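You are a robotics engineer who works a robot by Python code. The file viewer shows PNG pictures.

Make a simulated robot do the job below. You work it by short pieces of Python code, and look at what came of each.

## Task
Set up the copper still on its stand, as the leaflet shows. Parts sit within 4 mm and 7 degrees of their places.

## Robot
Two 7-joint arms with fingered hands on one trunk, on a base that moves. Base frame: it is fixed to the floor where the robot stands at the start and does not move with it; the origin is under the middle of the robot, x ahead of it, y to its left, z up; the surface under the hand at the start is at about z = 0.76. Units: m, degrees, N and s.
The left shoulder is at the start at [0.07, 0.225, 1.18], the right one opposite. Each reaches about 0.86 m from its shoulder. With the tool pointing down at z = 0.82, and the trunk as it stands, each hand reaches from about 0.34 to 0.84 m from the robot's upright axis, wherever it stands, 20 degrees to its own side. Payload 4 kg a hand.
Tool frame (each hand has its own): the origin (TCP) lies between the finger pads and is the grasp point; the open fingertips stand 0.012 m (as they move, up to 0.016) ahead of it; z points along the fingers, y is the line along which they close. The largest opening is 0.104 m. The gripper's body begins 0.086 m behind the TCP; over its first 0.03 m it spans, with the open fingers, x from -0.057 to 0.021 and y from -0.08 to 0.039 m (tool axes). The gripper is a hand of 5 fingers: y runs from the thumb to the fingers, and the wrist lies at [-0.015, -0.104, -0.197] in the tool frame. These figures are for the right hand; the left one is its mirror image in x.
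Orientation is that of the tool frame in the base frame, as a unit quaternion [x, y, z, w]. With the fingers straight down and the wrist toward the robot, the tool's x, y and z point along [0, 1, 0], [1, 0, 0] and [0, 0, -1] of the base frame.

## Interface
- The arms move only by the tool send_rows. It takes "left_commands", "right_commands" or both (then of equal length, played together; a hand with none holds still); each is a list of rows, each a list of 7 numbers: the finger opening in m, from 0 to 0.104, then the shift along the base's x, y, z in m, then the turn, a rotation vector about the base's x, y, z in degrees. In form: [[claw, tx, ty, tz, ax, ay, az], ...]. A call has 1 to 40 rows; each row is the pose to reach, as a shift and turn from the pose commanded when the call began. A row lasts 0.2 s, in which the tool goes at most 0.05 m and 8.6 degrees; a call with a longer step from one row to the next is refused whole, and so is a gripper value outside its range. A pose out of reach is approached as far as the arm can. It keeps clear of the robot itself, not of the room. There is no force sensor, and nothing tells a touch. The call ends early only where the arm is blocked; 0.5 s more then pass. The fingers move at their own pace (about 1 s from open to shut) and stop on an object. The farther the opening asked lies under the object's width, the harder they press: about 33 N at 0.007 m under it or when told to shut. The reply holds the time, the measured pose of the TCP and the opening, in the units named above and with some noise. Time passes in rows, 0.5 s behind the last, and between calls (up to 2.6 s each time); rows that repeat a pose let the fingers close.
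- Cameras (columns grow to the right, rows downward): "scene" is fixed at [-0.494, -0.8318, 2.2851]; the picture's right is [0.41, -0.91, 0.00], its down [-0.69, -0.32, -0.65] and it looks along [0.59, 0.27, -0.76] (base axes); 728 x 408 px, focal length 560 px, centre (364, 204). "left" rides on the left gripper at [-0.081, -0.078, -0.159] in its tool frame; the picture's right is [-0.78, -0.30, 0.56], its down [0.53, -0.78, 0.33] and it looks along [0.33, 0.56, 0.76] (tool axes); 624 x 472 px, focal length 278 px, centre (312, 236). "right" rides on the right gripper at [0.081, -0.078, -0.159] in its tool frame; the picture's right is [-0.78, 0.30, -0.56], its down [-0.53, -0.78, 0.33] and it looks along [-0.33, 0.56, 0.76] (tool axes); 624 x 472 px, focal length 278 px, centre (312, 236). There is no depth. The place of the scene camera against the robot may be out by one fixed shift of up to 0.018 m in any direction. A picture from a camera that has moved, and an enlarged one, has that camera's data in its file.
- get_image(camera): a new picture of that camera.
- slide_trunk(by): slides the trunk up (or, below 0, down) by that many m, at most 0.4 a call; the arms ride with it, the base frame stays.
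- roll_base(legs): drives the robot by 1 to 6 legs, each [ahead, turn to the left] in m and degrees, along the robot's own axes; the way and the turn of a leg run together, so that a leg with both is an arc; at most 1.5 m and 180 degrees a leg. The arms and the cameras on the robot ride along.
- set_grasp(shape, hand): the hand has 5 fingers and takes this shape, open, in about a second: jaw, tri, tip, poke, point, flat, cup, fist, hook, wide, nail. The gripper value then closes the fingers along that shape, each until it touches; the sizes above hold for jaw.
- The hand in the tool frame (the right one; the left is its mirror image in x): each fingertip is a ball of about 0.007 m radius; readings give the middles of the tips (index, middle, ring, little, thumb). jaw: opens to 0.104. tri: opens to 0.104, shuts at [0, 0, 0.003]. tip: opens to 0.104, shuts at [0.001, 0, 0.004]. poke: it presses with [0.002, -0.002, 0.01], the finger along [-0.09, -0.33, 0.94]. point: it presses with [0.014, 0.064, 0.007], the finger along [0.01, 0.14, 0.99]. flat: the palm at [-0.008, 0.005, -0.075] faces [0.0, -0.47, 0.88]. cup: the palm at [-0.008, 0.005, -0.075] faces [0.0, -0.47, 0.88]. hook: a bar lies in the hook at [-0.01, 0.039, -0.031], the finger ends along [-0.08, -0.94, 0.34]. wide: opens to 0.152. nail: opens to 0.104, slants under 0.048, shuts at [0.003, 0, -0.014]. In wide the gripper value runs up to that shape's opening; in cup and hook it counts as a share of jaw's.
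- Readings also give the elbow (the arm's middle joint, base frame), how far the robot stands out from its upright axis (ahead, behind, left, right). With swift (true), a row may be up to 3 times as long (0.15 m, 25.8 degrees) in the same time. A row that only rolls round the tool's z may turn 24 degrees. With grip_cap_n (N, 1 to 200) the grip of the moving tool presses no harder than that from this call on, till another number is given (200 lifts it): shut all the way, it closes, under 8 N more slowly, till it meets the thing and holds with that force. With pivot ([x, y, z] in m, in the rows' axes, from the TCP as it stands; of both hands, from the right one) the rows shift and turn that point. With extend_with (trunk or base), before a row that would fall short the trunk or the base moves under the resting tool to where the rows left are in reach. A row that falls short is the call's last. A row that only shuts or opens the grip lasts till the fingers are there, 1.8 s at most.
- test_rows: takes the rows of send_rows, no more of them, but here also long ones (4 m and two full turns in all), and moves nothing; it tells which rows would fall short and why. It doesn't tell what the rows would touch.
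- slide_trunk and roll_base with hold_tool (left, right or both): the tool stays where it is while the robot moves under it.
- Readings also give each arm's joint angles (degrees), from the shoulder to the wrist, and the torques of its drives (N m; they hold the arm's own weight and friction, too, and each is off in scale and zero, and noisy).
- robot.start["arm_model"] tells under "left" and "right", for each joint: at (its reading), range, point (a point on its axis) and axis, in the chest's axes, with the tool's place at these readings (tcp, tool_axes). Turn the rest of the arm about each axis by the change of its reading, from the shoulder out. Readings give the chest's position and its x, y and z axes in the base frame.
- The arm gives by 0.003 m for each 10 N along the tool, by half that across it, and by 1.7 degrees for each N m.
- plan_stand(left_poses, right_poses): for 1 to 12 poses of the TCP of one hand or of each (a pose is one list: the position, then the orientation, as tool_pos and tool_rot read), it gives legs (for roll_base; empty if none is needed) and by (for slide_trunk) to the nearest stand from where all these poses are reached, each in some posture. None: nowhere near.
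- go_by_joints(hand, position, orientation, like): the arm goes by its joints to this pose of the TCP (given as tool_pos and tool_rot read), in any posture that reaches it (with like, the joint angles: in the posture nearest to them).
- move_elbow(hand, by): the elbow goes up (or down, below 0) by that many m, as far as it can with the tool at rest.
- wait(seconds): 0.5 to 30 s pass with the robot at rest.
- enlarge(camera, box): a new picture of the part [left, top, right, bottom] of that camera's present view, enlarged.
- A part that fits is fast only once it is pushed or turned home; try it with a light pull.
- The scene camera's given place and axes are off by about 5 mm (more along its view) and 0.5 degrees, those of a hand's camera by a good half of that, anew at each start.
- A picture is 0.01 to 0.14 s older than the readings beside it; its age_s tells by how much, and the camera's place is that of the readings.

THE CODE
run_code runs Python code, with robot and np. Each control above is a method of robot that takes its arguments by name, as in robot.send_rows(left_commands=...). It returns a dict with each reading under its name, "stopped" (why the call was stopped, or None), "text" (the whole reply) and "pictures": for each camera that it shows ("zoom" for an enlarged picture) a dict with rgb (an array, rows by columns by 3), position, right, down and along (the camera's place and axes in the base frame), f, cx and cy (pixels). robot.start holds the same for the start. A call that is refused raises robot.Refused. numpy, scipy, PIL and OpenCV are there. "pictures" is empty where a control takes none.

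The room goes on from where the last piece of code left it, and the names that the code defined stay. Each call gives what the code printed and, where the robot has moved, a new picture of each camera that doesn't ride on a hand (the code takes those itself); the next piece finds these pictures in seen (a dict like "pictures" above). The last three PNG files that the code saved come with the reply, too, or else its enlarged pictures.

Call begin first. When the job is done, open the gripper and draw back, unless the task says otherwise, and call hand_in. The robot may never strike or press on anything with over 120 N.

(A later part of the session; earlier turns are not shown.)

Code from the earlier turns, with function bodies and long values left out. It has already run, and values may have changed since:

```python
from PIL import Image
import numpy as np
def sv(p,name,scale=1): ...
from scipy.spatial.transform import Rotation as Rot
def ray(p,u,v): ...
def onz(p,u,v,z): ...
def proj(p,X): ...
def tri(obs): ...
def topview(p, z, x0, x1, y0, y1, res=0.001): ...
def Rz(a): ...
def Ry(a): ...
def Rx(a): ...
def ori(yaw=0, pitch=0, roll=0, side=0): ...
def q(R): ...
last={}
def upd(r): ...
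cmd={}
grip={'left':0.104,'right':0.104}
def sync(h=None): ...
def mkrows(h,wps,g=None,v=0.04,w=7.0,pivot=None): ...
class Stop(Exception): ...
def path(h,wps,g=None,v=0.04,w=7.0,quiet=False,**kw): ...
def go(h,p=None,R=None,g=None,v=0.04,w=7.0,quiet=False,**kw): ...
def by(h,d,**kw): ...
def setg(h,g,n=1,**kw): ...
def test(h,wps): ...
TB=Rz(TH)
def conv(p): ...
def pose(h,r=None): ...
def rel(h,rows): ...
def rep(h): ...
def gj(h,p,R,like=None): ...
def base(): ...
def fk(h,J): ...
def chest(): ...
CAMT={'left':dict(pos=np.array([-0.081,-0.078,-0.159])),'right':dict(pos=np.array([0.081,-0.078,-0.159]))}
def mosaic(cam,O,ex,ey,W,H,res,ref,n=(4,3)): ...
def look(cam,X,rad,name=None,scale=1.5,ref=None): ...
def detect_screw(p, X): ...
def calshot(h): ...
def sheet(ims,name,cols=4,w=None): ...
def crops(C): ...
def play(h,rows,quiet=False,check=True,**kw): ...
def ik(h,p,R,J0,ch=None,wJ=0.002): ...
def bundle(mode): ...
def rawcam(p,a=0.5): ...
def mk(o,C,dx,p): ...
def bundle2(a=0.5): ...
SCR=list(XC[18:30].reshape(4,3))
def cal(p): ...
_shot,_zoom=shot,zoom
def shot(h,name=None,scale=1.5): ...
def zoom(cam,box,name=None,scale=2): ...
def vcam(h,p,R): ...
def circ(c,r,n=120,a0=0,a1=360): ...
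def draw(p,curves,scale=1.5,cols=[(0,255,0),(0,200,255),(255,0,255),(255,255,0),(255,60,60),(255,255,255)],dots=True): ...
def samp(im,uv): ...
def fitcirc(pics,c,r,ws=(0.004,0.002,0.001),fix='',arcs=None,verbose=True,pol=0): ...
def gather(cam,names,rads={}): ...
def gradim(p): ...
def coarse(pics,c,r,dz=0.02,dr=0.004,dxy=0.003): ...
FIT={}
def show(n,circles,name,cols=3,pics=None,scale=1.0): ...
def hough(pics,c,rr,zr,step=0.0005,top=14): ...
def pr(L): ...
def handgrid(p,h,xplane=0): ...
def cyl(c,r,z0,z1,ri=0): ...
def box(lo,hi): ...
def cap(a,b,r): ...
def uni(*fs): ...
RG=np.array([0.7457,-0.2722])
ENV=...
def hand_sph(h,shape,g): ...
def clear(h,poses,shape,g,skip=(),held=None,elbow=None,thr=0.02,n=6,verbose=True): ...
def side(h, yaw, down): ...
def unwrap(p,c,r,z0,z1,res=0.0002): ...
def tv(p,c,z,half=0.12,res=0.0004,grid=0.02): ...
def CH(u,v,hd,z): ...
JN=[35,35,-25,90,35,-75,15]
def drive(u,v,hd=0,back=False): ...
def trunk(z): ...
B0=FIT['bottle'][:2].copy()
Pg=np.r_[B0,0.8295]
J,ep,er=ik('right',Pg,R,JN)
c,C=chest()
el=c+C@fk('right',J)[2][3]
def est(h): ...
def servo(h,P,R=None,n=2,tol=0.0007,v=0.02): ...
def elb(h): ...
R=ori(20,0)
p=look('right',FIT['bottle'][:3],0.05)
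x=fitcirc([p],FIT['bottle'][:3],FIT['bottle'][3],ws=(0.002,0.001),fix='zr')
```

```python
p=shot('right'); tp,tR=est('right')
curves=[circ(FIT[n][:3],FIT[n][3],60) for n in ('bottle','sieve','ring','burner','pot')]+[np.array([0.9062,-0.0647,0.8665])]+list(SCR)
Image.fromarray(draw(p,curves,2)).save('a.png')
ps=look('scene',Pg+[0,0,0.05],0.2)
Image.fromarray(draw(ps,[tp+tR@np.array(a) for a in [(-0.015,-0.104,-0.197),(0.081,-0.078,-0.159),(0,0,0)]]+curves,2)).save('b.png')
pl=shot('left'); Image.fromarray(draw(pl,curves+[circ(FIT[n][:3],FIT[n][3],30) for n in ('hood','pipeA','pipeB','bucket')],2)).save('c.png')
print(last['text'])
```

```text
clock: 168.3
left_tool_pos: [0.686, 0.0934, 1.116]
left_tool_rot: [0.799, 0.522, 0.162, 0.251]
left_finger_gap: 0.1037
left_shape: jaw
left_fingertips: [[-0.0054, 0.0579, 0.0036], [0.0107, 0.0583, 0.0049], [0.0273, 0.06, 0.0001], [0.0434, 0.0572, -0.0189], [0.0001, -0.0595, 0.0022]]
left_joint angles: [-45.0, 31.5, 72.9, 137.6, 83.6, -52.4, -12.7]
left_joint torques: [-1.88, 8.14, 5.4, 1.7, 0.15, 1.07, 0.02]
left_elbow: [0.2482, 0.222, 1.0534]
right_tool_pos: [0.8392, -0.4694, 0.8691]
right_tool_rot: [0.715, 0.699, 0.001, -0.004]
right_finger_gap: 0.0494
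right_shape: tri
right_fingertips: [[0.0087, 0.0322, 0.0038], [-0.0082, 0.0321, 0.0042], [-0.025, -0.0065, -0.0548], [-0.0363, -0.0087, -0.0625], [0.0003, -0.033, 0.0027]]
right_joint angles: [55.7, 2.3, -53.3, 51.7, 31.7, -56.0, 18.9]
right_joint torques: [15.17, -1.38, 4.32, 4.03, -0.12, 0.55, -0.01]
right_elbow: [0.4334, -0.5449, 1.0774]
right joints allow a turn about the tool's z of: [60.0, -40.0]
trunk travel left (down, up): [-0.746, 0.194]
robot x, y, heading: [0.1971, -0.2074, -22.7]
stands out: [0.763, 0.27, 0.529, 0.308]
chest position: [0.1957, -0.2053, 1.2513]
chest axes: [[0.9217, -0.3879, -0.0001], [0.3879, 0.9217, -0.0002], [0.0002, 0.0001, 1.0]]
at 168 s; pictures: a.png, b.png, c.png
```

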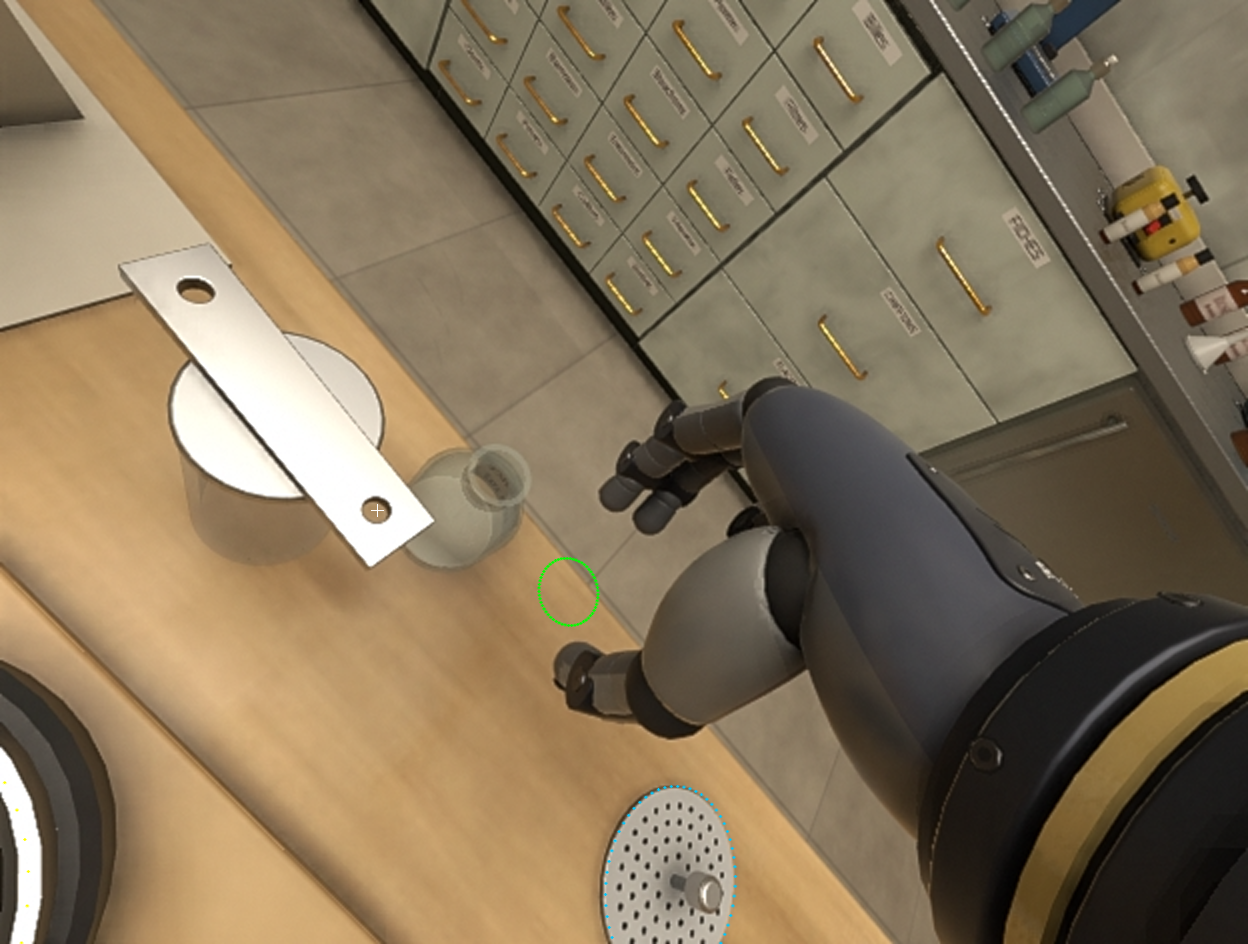

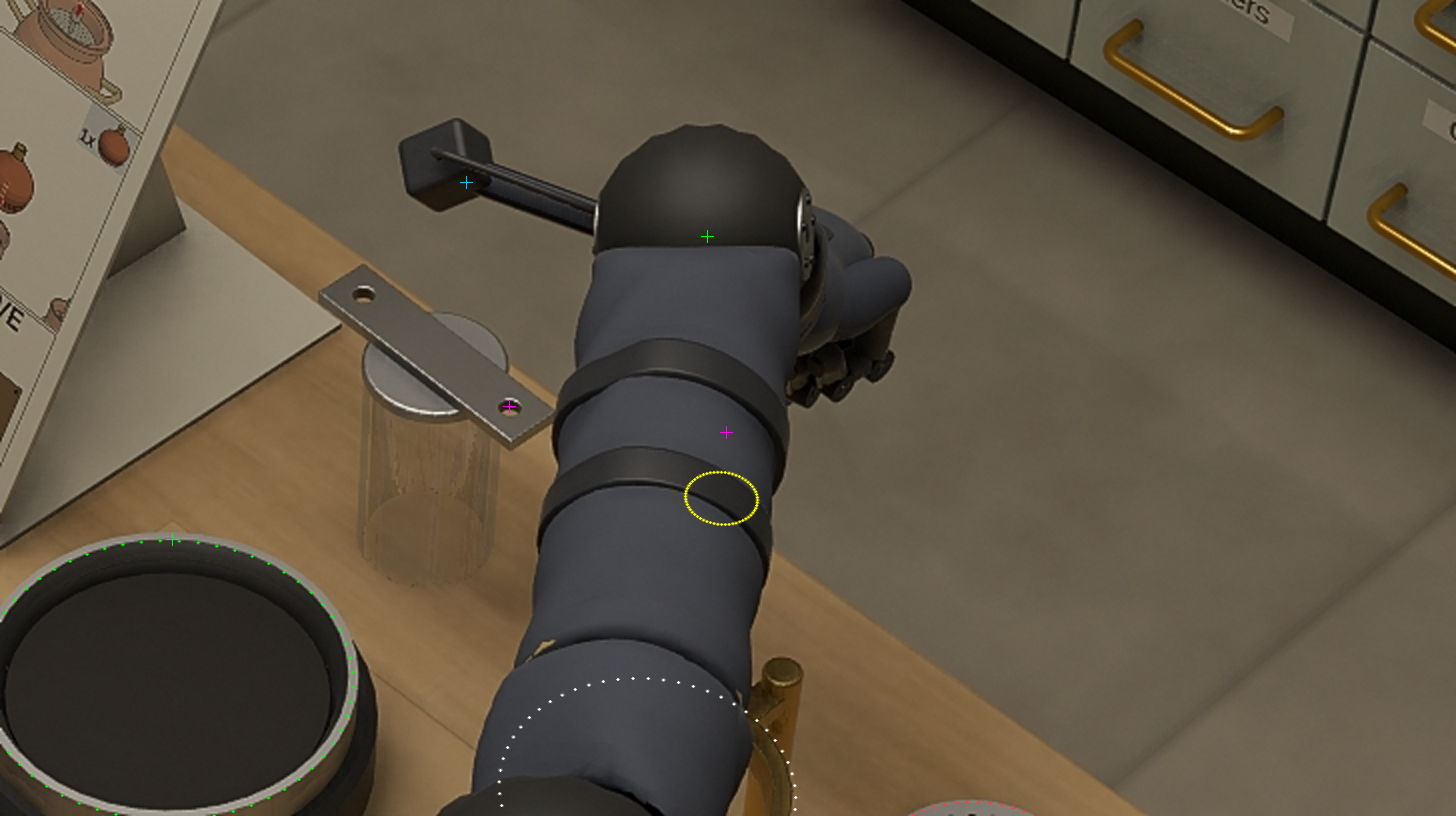

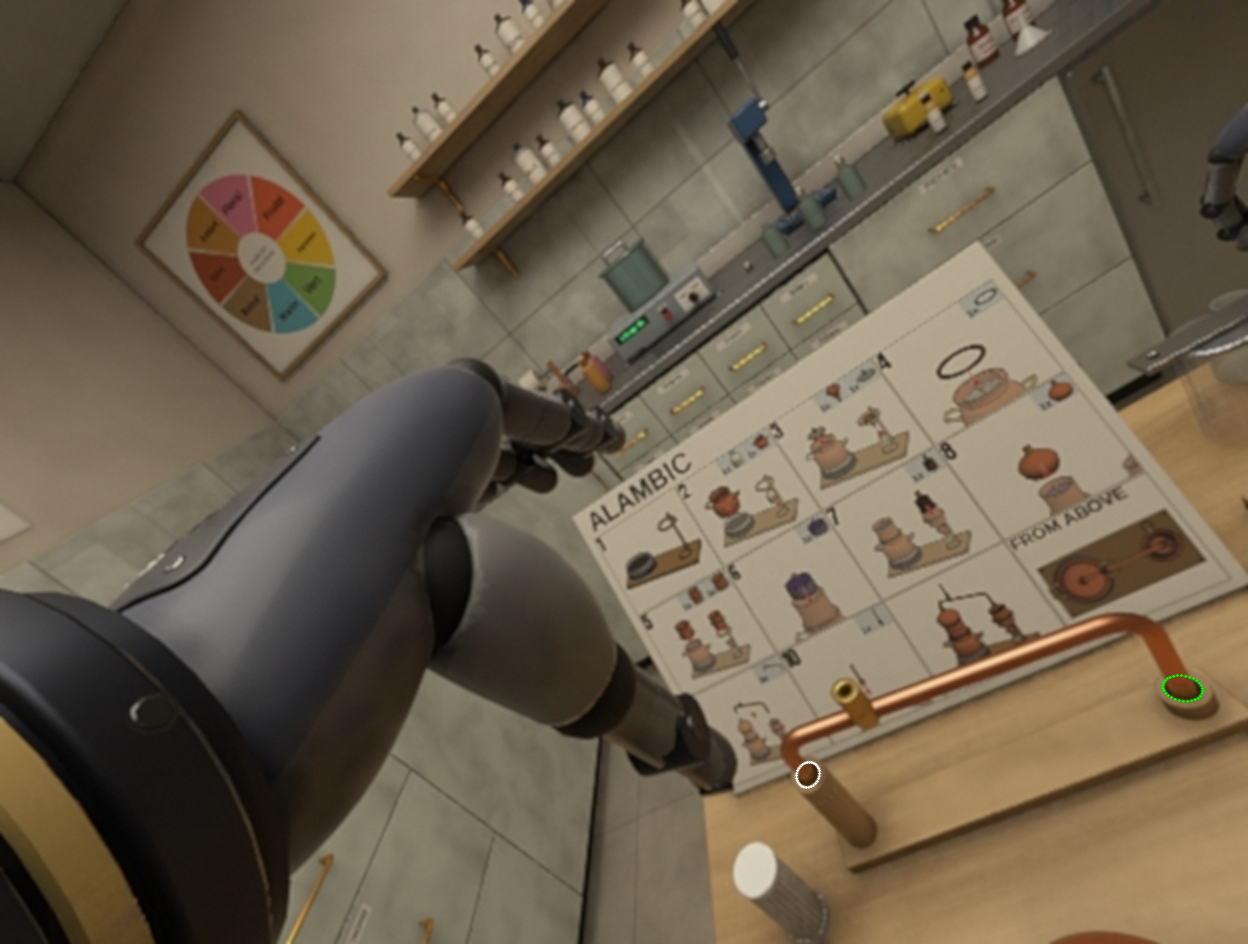

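```python
print(onz(p,497/2,478/2,0.833),onz(p,463/2,510/2,0.76),'edge',onz(p,640/2,640/2,0.76),onz(p,300/2,330/2,0.76))
c=onz(p,497/2,478/2,0.833)
p1=look('right',c-[0,0,0.03],0.05); x=fitcirc([p1],c,0.0135,ws=(0.002,0.001),fix='zr')
Image.fromarray(draw(p1,[circ(x[:3],x[3],40),circ([x[0],x[1],0.76],0.026,40)])).save('a.png')
go('right',Pg+[0,0,0.15],v=0.02); upd(robot.wait(seconds=1))
p2=look('right',c-[0,0,0.03],0.05)
Image.fromarray(draw(p2,[circ(x[:3],x[3],40),circ([x[0],x[1],0.76],0.026,40)])).save('b.png')
p3=look('scene',c-[0,0,0.03],0.05)
Image.fromarray(draw(p3,[circ(x[:3],x[3],40),circ([x[0],x[1],0.76],0.026,40)])).save('c.png')
```

```text
[ 0.962  -0.0783  0.833 ] [ 0.9753 -0.0788  0.76  ] edge [ 1.0048 -0.2011  0.76  ] [0.973  0.0399 0.76  ]
circle [ 0.9613 -0.0785  0.833 ] r 0.0135 med|e| 0.37 inl 0.70
right pos [ 0.9517 -0.132   0.9795] err mm [-1.7  0.2  0. ] rot err [0.1 0.3 0. ] gap 0.0494 J [63.0, 4.9, -51.4, 62.3, 35.5, -70.2, 21.3] elb [ 0.6189 -0.3679  1.1115]
at 171 s; pictures: scene, a.png, b.png, c.png
```

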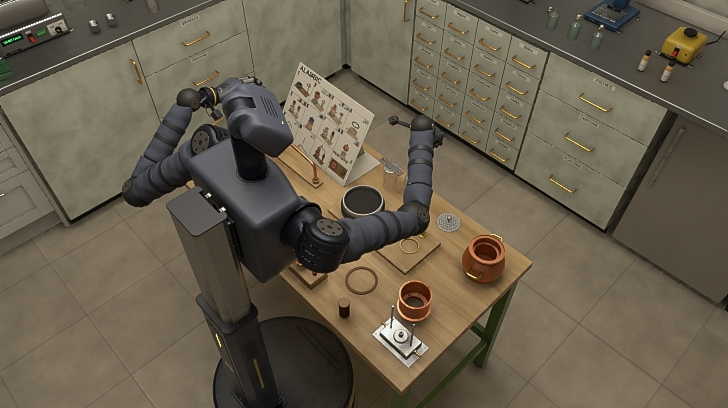

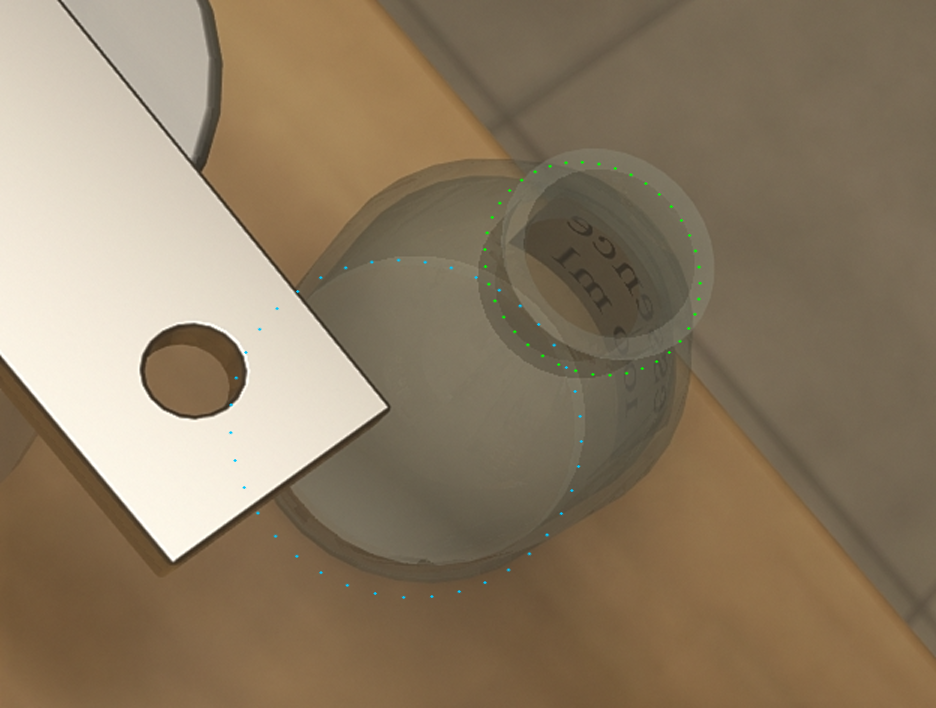

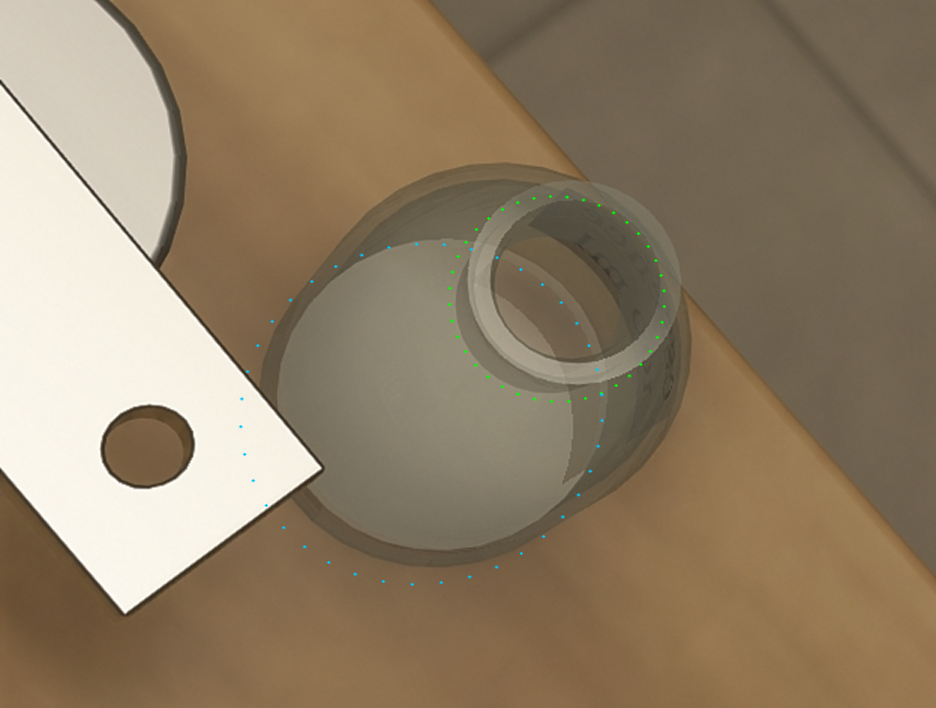

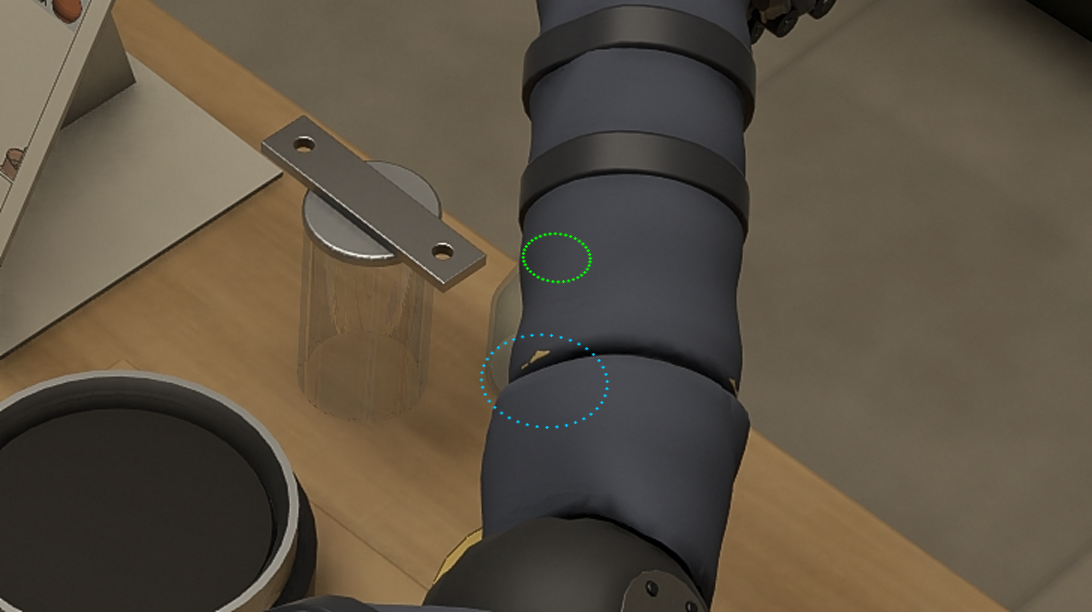

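```python
c=onz(p2,575/1.5,282/1.5,0.833); print(c)
x=fitcirc([p1,p2],c,0.0135,ws=(0.001,0.0007),fix='zr'); FIT['bottle']=x
ENV['bottle']=uni(cyl(FIT['bottle'],0.026,0.76,0.805),cyl(FIT['bottle'],0.0135,0.76,0.833))
print('bar corners',onz(p2,323/1.5,468/1.5,0.8665),onz(p2,125/1.5,614/1.5,0.8665))
sheet([unwrap(pp,x,0.0262,0.76,0.80) for pp in (p1,p2)],'a.png',1)
Pg=np.r_[x[:2],0.8295]
for yaw in (20,35,50,65):
    R=ori(yaw,0)
    for st in [(0.259,-0.12,14,1.25),(0.3,-0.11,14,1.25)]:
        c_,C_=CH(*st); J,ep,er=ik('right',Pg,R,JN,(c_,C_)); el=c_+C_@fk('right',J)[2][3]; print(yaw,st,np.round(J),round(ep,1),el)
        clear('right',[(Pg+[0,0,0.1],R),(Pg,R)],'tri',0.045,elbow=el,thr=0.04)
```

```text
[ 0.9641 -0.0781  0.833 ]
circle [ 0.9643 -0.0782  0.833 ] r 0.0135 med|e| 0.08 inl 1.00
bar corners [ 0.9181 -0.0771  0.8665] [ 0.8952 -0.0761  0.8665]
20 (0.259, -0.12, 14, 1.25) [ 43.  11. -36.  61.  18. -59.  22.] 0.0 [ 0.6217 -0.313   1.0235]
clear: tube -1mm @1.00 [  2 -43 -41], ring 20mm @1.00 [1000 1000 1000], bottle 9mm @1.00 [  0 -30   3]
20 (0.3, -0.11, 14, 1.25) [ 36.  15. -36.  74.  16. -64.  25.] 0.0 [ 0.6378 -0.3312  1.0004]
clear: ring 2mm @1.00 [1000 1000 1000], tube -1mm @1.00 [  2 -43 -41], bottle 9mm @1.00 [  0 -30   3], post 28mm @1.00 [1000 1000 1000]
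35 (0.259, -0.12, 14, 1.25) [ 45.  13. -35.  58.  32. -55.   1.] 0.0 [ 0.6283 -0.3219  1.0307]
clear: tube 10mm @1.00 [  2 -43 -41], ring 24mm @1.00 [1000 1000 1000], bottle 9mm @1.00 [  0 -30   3], post 35mm @1.00 [1000 1000 1000]
35 (0.3, -0.11, 14, 1.25) [ 38.  17. -36.  72.  30. -60.   7.] 0.0 [ 0.6453 -0.3444  1.0086]
clear: ring 9mm @1.00 [1000 1000 1000], tube 10mm @1.00 [  2 -43 -41], bottle 9mm @1.00 [  0 -30   3], post 20mm @1.00 [1000 1000 1000]
50 (0.259, -0.12, 14, 1.25) [ 47.  12. -33.  52.  45. -56. -23.] 0.0 [ 0.6368 -0.3176  1.0406]
clear: tube 20mm @1.00 [  1 -40 -30], bottle 9mm @1.00 [  0 -30   3], ring 29mm @1.00 [1000 1000 1000], post 31mm @1.00 [1000 1000 1000]
50 (0.3, -0.11, 14, 1.25) [ 40.  18. -35.  68.  43. -59. -15.] 0.0 [ 0.6542 -0.3459  1.0173]
clear: ring 15mm @1.00 [1000 1000 1000], tube 20mm @1.00 [  1 -40 -30], post 16mm @1.00 [1000 1000 1000], bottle 9mm @1.00 [  0 -30   3]
65 (0.259, -0.12, 14, 1.25) [ 51.   9. -27.  41.  53. -61. -48.] 0.0 [ 0.6488 -0.2992  1.0574]
clear: tube 28mm @0.67 [ 8 33 -2], bottle 9mm @1.00 [  0 -30   3], ring 38mm @1.00 [1000 1000 1000], post 36mm @1.00 [1000 1000 1000]
65 (0.3, -0.11, 14, 1.25) [ 43.  16. -32.  60.  54. -63. -38.] 0.0 [ 0.6639 -0.3332  1.0258]
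clear: ring 22mm @1.00 [1000 1000 1000], tube 28mm @0.67 [ 8 33 -2], post 15mm @1.00 [1000 1000 1000], bottle 9mm @1.00 [  0 -30   3]
at 171 s; pictures: a.png
```

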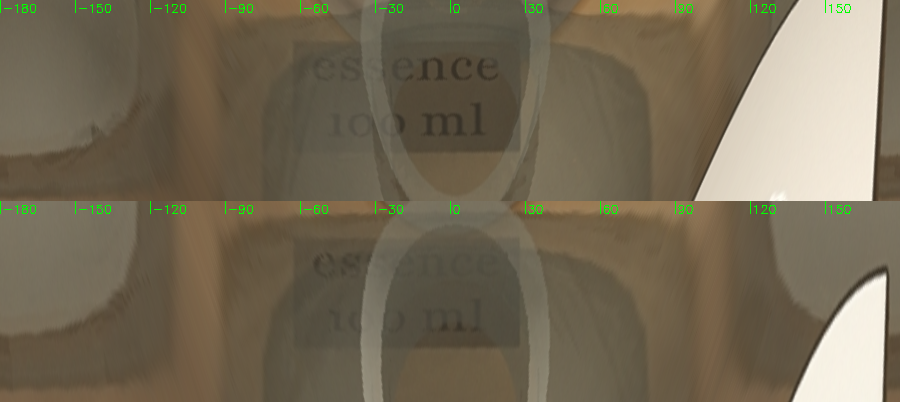

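```python
go('right',[0.93,-0.12,1.0],v=0.03)
r=upd(robot.roll_base(legs=[[0,14]],hold_tool='right')); sync(); print(r['stopped'],base()); rep('right'); rep('left')
R=ori(48,0)
go('right',Pg+[0,0,0.14],R,v=0.03)
upd(robot.wait(seconds=0.5)); p=look('right',FIT['bottle'][:3],0.05); x=fitcirc([p],FIT['bottle'][:3],0.0135,ws=(0.002,0.001),fix='zr')
Image.fromarray(draw(p,[circ(x[:3],x[3],40),Pg])).save('a.png')
test('right',[(Pg,R)])
```

```text
right pos [ 0.9317 -0.1199  0.9995] err mm [ 1.7  0.1 -0.5] rot err [-0.   0.2  0. ] gap 0.0494 J [62.5, 5.7, -51.5, 69.3, 34.4, -75.1, 25.2] elb [ 0.6206 -0.3728  1.1102]
None [ 0.2582 -0.1234 12.3   ]
right pos [ 0.931  -0.122   0.9996] err mm [0. 0. 0.] rot err [0. 0. 0.] gap 0.0494 J [55.2, 25.6, -44.9, 87.0, 34.9, -80.8, 31.8] elb [ 0.6527 -0.3984  1.0891]
left pos [0.4869 0.4056 1.1151] err mm [0. 0. 0.] rot err [0. 0. 0.] gap 0.1037 J [-44.8, 31.4, 72.9, 137.6, 83.7, -52.6, -12.6] elb [0.0533 0.2606 1.0546]
right pos [ 0.9629 -0.0787  0.9696] err mm [-1.4 -0.5  0.1] rot err [ 0.2 -0.3 -0. ] gap 0.0494 J [59.7, 19.2, -45.9, 65.7, 53.0, -66.9, -6.1] elb [ 0.6664 -0.3589  1.1029]
circle [ 0.9649 -0.0779  0.833 ] r 0.0135 med|e| 0.05 inl 0.98
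every row is in reach
right fingertips at the last pose, as now bent (base frame): [[0.893, -0.401, 0.825], [0.902, -0.417, 0.825], [0.874, -0.449, 0.884], [0.878, -0.46, 0.891], [0.839, -0.439, 0.826]]
at 177 s; pictures: scene, a.png
```

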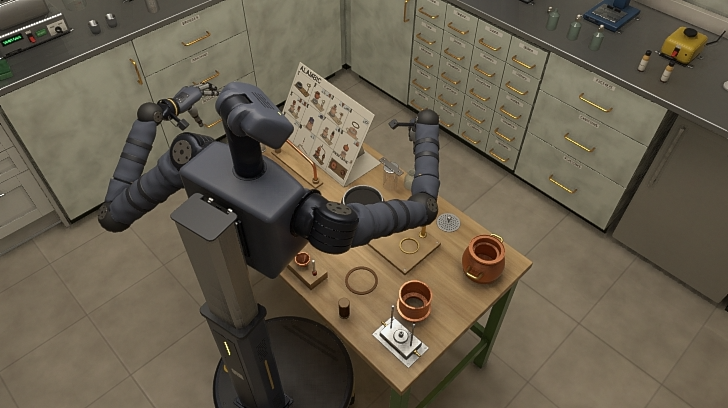

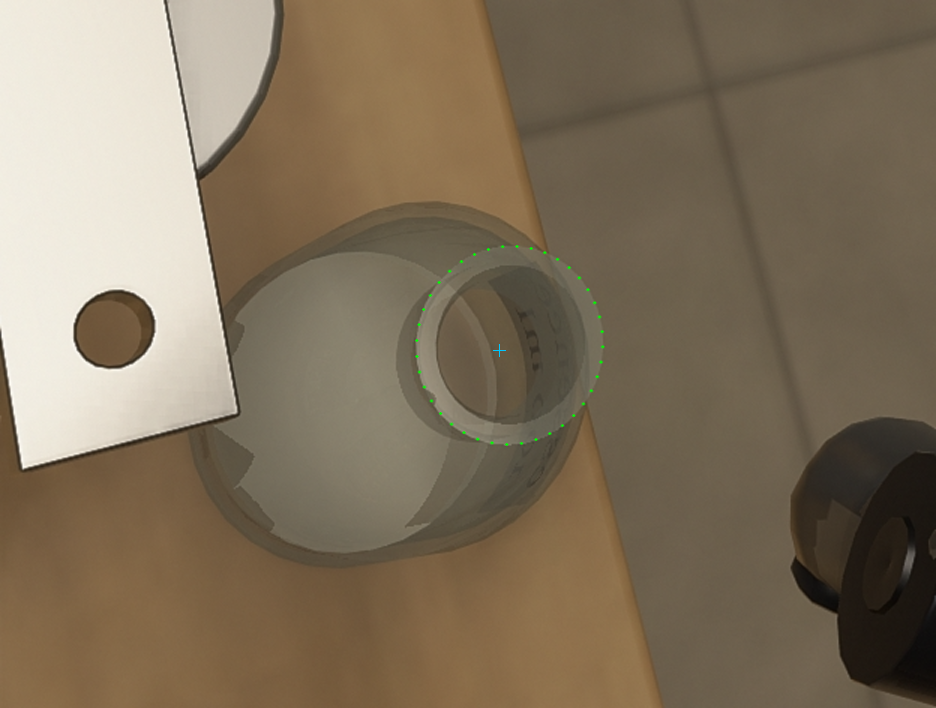

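```python
Pg=np.array([0.9646,-0.078,0.8295])
go('right',Pg+[0,0,0.04],v=0.02); servo('right',Pg+[0,0,0.04],R)
o=clear('right',[(Pg,R),(Pg,R)],'tri',0.05,elbow=elb('right')-[0,0,0.025],thr=0.05)
p=look('right',FIT['bottle'][:3],0.05); x=fitcirc([p],FIT['bottle'][:3],0.0135,ws=(0.002,0.001),fix='zr')
Image.fromarray(draw(p,[circ(x[:3],x[3],40),Pg])).save('a.png')
```

```text
right pos [ 0.9632 -0.0809  0.8692] err mm [-1.4 -2.9 -0.3] rot err [ 0.1 -0.2  0.1] gap 0.0494 J [53.0, 16.4, -46.6, 56.4, 51.9, -55.5, -12.9] elb [ 0.6481 -0.3446  1.0675]
servo err mm [0.1 0.4 0.3] rot [-0.3  0.2  0. ]
clear: ring 33mm @0.00 [1000 1000 1000], post 29mm @0.00 [1000 1000 1000], tube 20mm @0.00 [  1 -42 -30], bottle 11mm @0.00 [  0 -32   3]
circle [ 0.9651 -0.0775  0.833 ] r 0.0135 med|e| 0.09 inl 0.99
at 180 s; pictures: scene, a.png
```

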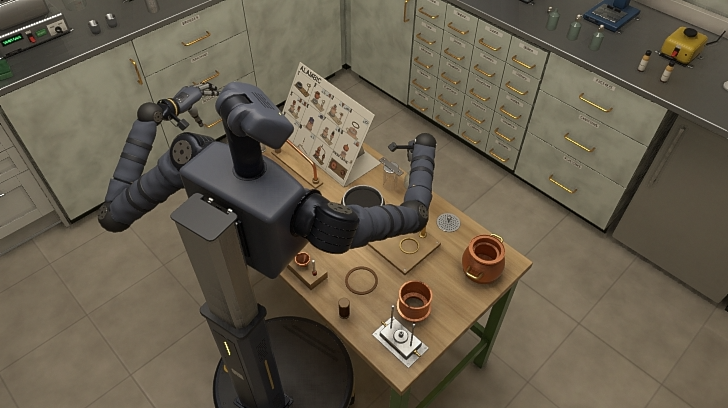

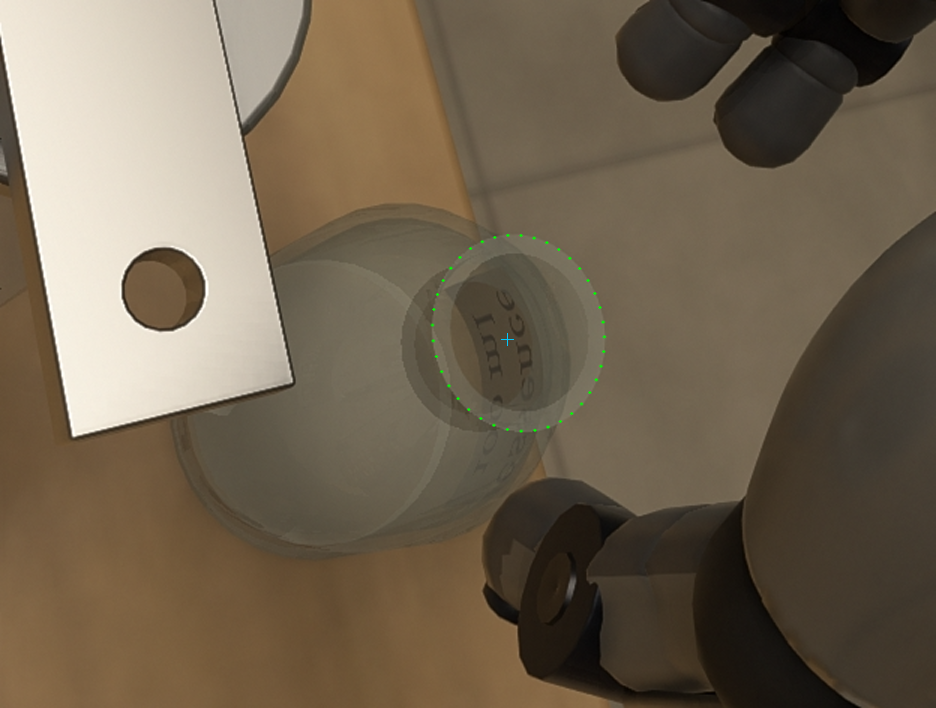

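```python
Pg=np.array([0.9650,-0.0777,0.8295])
by('right',[0.0003,0,-0.04],v=0.01); servo('right',Pg,R,n=1)
setg('right',0.034,quiet=True)
setg('right',0.0,grip_cap_n=10); print(last['right_fingertips'])
p=look('right',FIT['bottle'][:3],0.06,'a.png')
by('right',[0,0,0.02],v=0.005); print(last['right_fingertips'])
def intool(h,X): 
    p,R=est(h); return R.T@(np.array(X)-p)
p=look('right',FIT['bottle'][:3]+[0,0,0.02],0.06); x=fitcirc([p],FIT['bottle'][:3]+[0,0,0.02],0.0135,ws=(0.002,0.001),fix='r'); print(intool('right',x[:3]))
Image.fromarray(draw(p,[circ(x[:3],x[3],40),circ(x[:3]-[0,0,0.073],0.026,40)])).save('b.png')
```

```text
right pos [ 0.9654 -0.076   0.8294] err mm [-0.5 -0.7 -0.6] rot err [-0.2 -0.3  0.1] gap 0.0494 J [52.3, 12.8, -46.8, 48.1, 52.3, -50.6, -17.3] elb [ 0.6447 -0.329   1.0651]
servo err mm [0.4 1.2 1.4] rot [ 0.4  0.2 -0. ]
right pos [ 0.9649 -0.0771  0.8312] err mm [-0.4 -0.5  0.2] rot err [ 0.2 -0.2 -0. ] gap 0.018 J [52.0, 13.2, -46.3, 48.6, 52.9, -50.5, -17.7] elb [ 0.6425 -0.3276  1.0604]
[[0.0092, 0.0138, 0.0042], [-0.0092, 0.015, 0.0039], [-0.0249, -0.0073, -0.0574], [-0.0356, -0.0081, -0.0627], [-0.0002, -0.0193, 0.0035]]
right pos [ 0.9652 -0.0792  0.8509] err mm [-0.1 -2.6 -0.1] rot err [ 0.2 -0.2 -0. ] gap 0.0174 J [52.6, 14.6, -46.1, 52.3, 52.3, -53.2, -15.5] elb [ 0.6485 -0.3357  1.0668]
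[[0.0088, 0.0127, 0.0035], [-0.008, 0.0146, 0.004], [-0.0257, -0.0046, -0.0652], [-0.037, -0.0058, -0.0695], [-0.0002, -0.0193, 0.0035]]
circle [ 0.9648 -0.0777  0.8525] r 0.0135 med|e| 0.31 inl 0.74
[ 0.0008  0.0005 -0.0018]
at 187 s; pictures: scene, a.png, b.png
```

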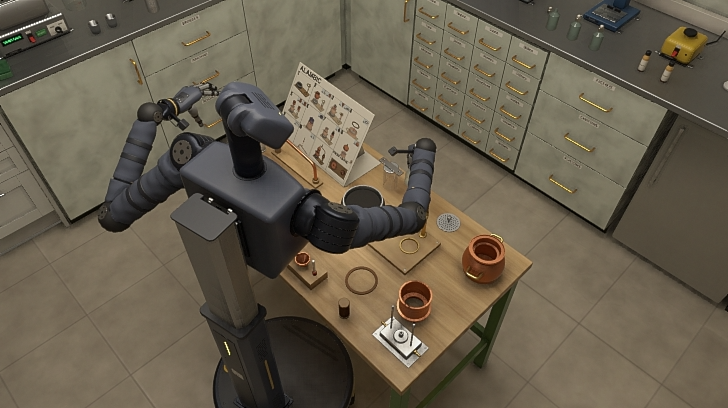

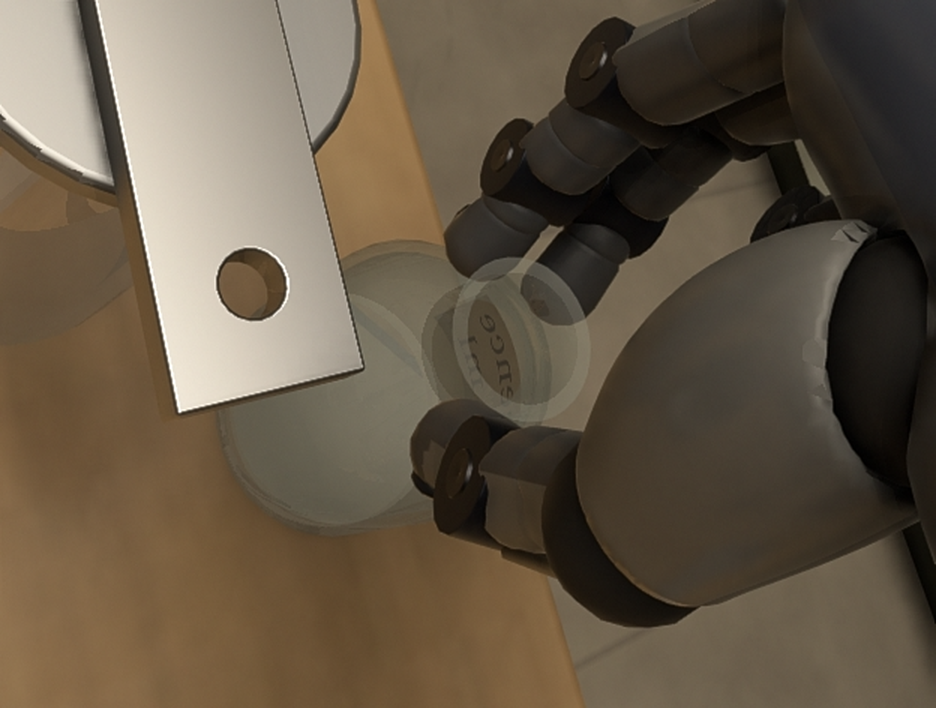

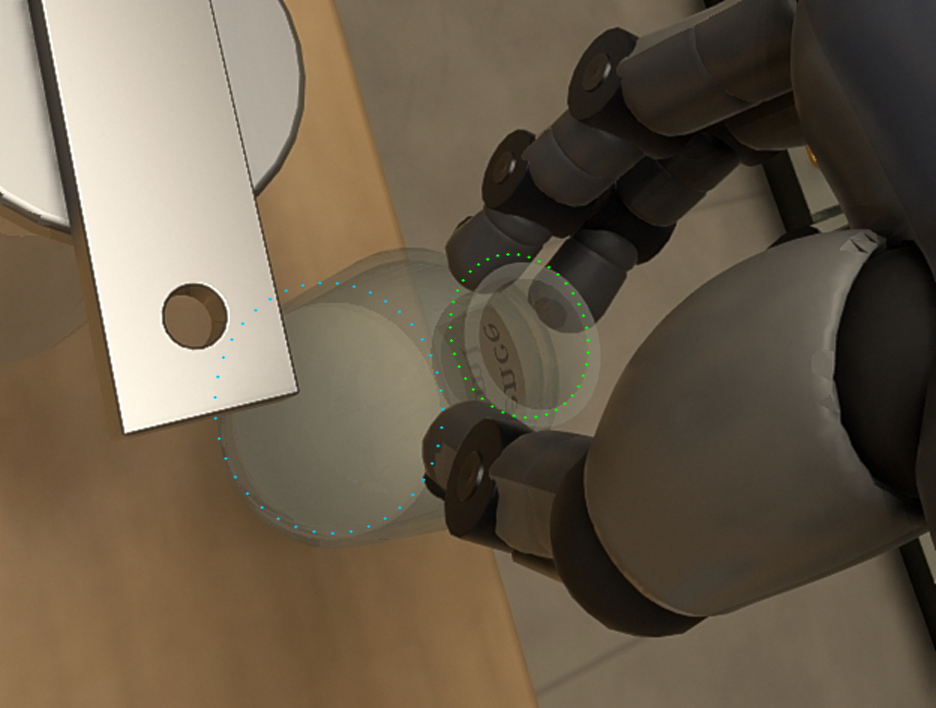

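```python
path('right',[(cmd['right'][0]+[0,0,0.2],None),([0.8,-0.17,1.08],ori(20))],v=0.03)
ENV.pop('bottle')
TMP=np.array([0.60,-0.15])
def ikc(h,P,R,st,shape_,g,skip=(),J0=None,held=None,thr=0.025):
    c_,C_=CH(*st); J,ep,er=ik(h,P,R,JN if J0 is None else J0,(c_,C_)); el=c_+C_@fk(h,J)[2][3]; print('  J',np.round(J),'e %.1f %.1f'%(ep,er),'elb',el,end=' ')
    clear(h,[(np.array(P),R),(np.array(P),R)],shape_,g,skip=skip,elbow=el,thr=thr,held=held); return J
for st in [(0.0,-0.1,0,1.25),(0.05,-0.15,12,1.25),(-0.02,-0.18,12,1.2)]:
    print(st)
    ikc('right',np.r_[TMP,0.83],ori(-55),st,'tri',0.05)
    ikc('right',np.r_[TMP,0.787],side('right',50,42),st,'tri',0.075)
    ikc('right',np.r_[RG,0.802],side('right',-10,42),st,'tri',0.075)
```

```text
right pos [ 0.7991 -0.1715  1.0793] err mm [-0.9 -1.5 -0.7] rot err [-0.1 -0.3 -0.2] gap 0.0157 J [53.6, 38.3, -39.7, 121.2, 44.3, -101.3, 45.2] elb [ 0.6366 -0.4693  1.105 ]
(0.0, -0.1, 0, 1.25)
  J [ 40.  -6. -44.  62. -14. -99.  92.] e 0.0 0.0 elb [ 0.2918 -0.2743  1.0104] clear: free
  J [  4. -21.   3.  84. -12. -29.  51.] e 0.0 0.0 elb [ 0.1108 -0.2077  0.9437] clear: table 11mm @0.00 [-9 44  4], board 14mm @0.00 [ 8 44  4], gask 13mm @0.00 [-40  30 -45], therm 15mm @0.00 [ -15  -72 -154]
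  J [ 57. -13. -60.   7. -16. -63. 170.] e 9.2 2.2 elb [ 0.3418 -0.2359  1.0846] clear: board 10mm @0.00 [-9 44  4], botring 10mm @0.00 [-9 44  4]
(0.05, -0.15, 12, 1.25)
  J [  29.    0.  -39.   82.  -19. -111.   95.] e 0.0 0.0 elb [ 0.334  -0.3089  0.9698] clear: free
  J [ -9. -21.   3.  97. -24. -29.  66.] e 0.0 0.0 elb [ 0.1137 -0.2465  0.9423] clear: table 11mm @0.00 [-9 44  4], board 14mm @0.00 [ 8 44  4], gask 13mm @0.00 [-40  30 -45], therm 15mm @0.00 [ -15  -72 -154]
  J [ 35.   4. -38.  52. -34. -88. 161.] e 0.0 0.0 elb [ 0.3673 -0.3243  0.9905] clear: board 10mm @0.00 [-9 44  4], botring 10mm @0.00 [-9 44  4]
(-0.02, -0.18, 12, 1.2)
  J [  45.   -4.  -39.   65.  -13. -109.   94.] e 0.0 0.0 elb [ 0.3244 -0.3024  0.977 ] clear: free
  J [  5. -18.  -2.  92. -28. -40.  74.] e 0.0 0.0 elb [ 0.1187 -0.2783  0.8883] clear: table 11mm @0.00 [-9 44  4], board 14mm @0.00 [ 8 44  4], gask 13mm @0.00 [-40  30 -45], therm 15mm @0.00 [ -15  -72 -154]
  J [ 55.  -3. -48.  25. -21. -81. 165.] e 0.1 0.0 elb [ 0.3596 -0.2973  1.0226] clear: board 10mm @0.00 [-9 44  4], botring 10mm @0.00 [-9 44  4]
at 190 s; pictures: scene
```

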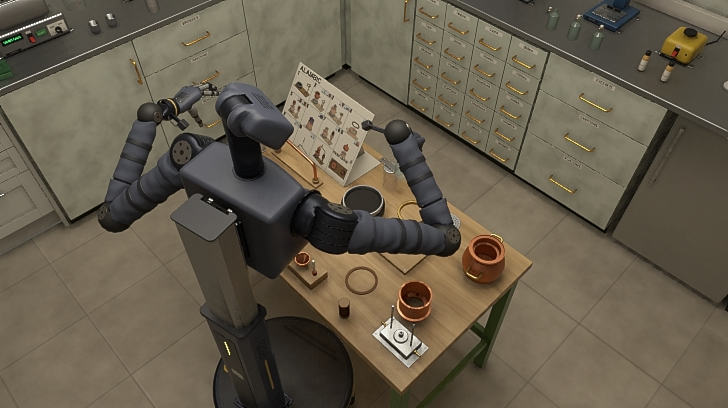

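```python
print(last['right_fingertips'])
tp,tR=est('right'); c=tp+tR@[-0.001,-0.001,-0.003]
p=look('right',c-[0,0,0.02],0.05); Image.fromarray(draw(p,[circ(c,0.0135,40),circ(c-[0,0,0.073],0.026,40)])).save('a.png')
p=look('scene',c-[0,0,0.02],0.05); Image.fromarray(draw(p,[circ(c,0.0135,40),circ(c-[0,0,0.073],0.026,40)])).save('b.png')
for st in [(0.05,-0.15,12,1.25),(0.03,-0.17,12,1.28)]:
    print(st)
    ikc('right',np.r_[TMP,0.83],ori(-62),st,'tri',0.05)
    ikc('right',np.r_[TMP,0.787],side('right',70,42),st,'tri',0.075)
    ikc('right',np.r_[RG,0.802],side('right',17,42),st,'tri',0.075)
```

```text
[[0.0088, 0.0127, 0.0035], [-0.008, 0.0146, 0.004], [-0.0252, -0.0032, -0.0663], [-0.0374, -0.0059, -0.0715], [0.0014, -0.0195, 0.0028]]
(0.05, -0.15, 12, 1.25)
  J [  29.   -4.  -35.   78.  -24. -113.   97.] e 0.0 0.0 elb [ 0.3289 -0.2879  0.9711] clear: free
  J [ -6.  -6.  -0.  97.  13. -36.  39.] e 0.0 0.0 elb [ 0.1448 -0.3263  0.9215] clear: table 11mm @0.00 [-9 44  4], board 6mm @0.00 [-9 47 -2], gask 15mm @0.00 [-40   3 -47]
  J [ 19.   9. -22.  74. -39. -64. 135.] e 0.0 0.0 elb [ 0.2967 -0.372   0.9474] clear: board 10mm @0.00 [-9 44  4], botring 10mm @0.00 [-9 44  4]
(0.03, -0.17, 12, 1.28)
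  J [  35.   -4.  -40.   65.  -17. -107.  105.] e 0.0 0.0 elb [ 0.3328 -0.2981  1.0193] clear: free
  J [ -1.  -8.   0.  87.  13. -30.  36.] e 0.0 0.0 elb [ 0.1486 -0.3297  0.9527] clear: table 11mm @0.00 [-9 44  4], board 6mm @0.00 [-9 47 -2], gask 15mm @0.00 [-40   3 -47]
  J [ 26.   8. -30.  60. -39. -61. 144.] e 0.0 0.0 elb [ 0.3092 -0.3791  0.9932] clear: board 10mm @0.00 [-9 44  4], botring 10mm @0.00 [-9 44  4]
at 190 s; pictures: a.png, b.png
```

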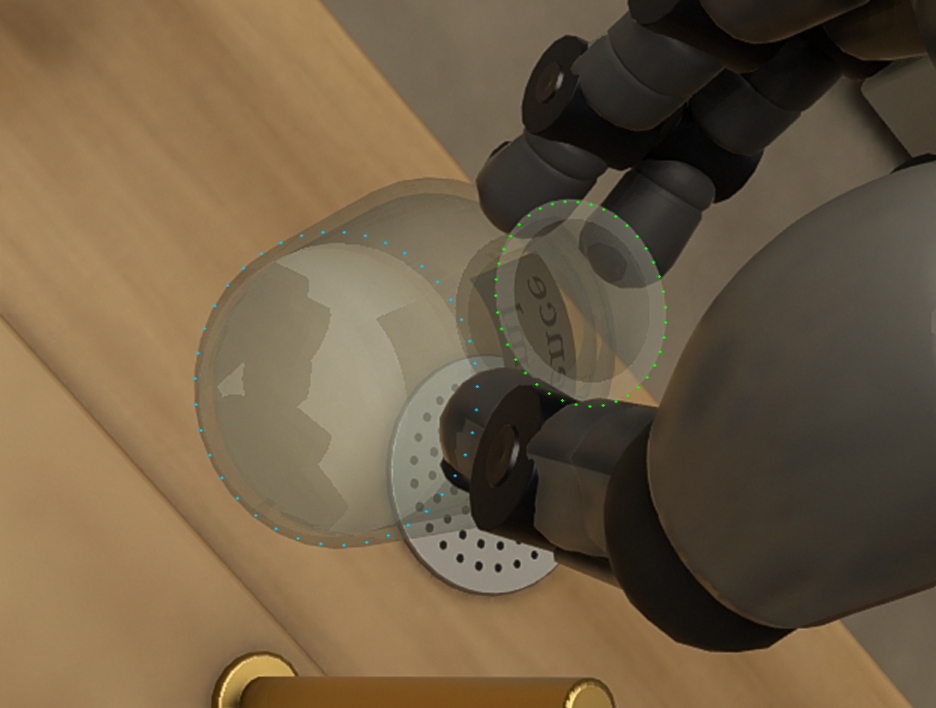

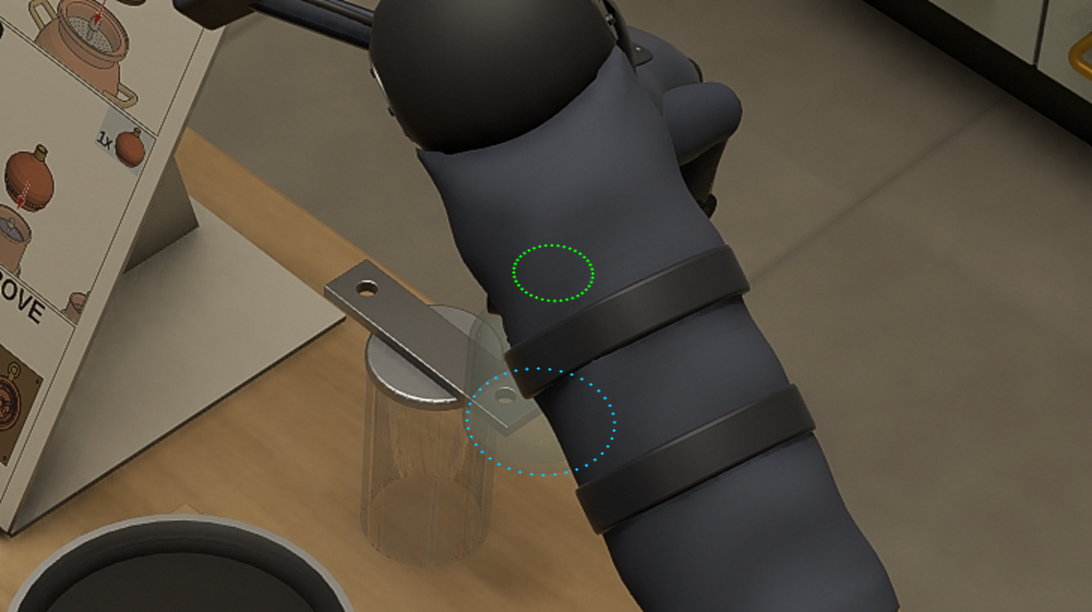

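```python
r=upd(robot.roll_base(legs=[[-0.22,0]])); sync(); print(r['stopped'],base()); rep('right')
trunk(1.28)
TMP=np.array([0.592,-0.148]); R=ori(-60)
path('right',[(np.r_[TMP,1.0],ori(-20)),(np.r_[TMP,0.92],R),(np.r_[TMP,0.85],R)],v=0.03,w=6)
servo('right',np.r_[TMP,0.85],R)
tp,tR=est('right'); c=tp+tR@[-0.001,-0.001,-0.003]
p=look('right',c-[0,0,0.02],0.06); Image.fromarray(draw(p,[circ(c,0.0135,40),circ(c-[0,0,0.073],0.026,40)])).save('a.png')
```

```text
None [ 0.0451 -0.1651 11.7   ]
right pos [ 0.5876 -0.2188  1.0804] err mm [0. 0. 0.] rot err [0. 0. 0.] gap 0.0156 J [53.5, 38.2, -39.6, 121.1, 44.5, -101.2, 45.1] elb [ 0.4214 -0.517   1.1034]
trunk [ 0.0461 -0.1653  1.2789] None
right pos [ 0.5913 -0.149   0.8536] err mm [-0.7 -1.   3.6] rot err [-0.4 -0.   0.1] gap 0.0157 J [62.3, 11.6, -91.4, 75.8, 40.8, -105.7, 138.6] elb [ 0.4523 -0.3597  1.127 ]
servo err mm [-0.1  1.2 -0.7] rot [0.4 0.  0.2]
at 199 s; pictures: scene, a.png
```

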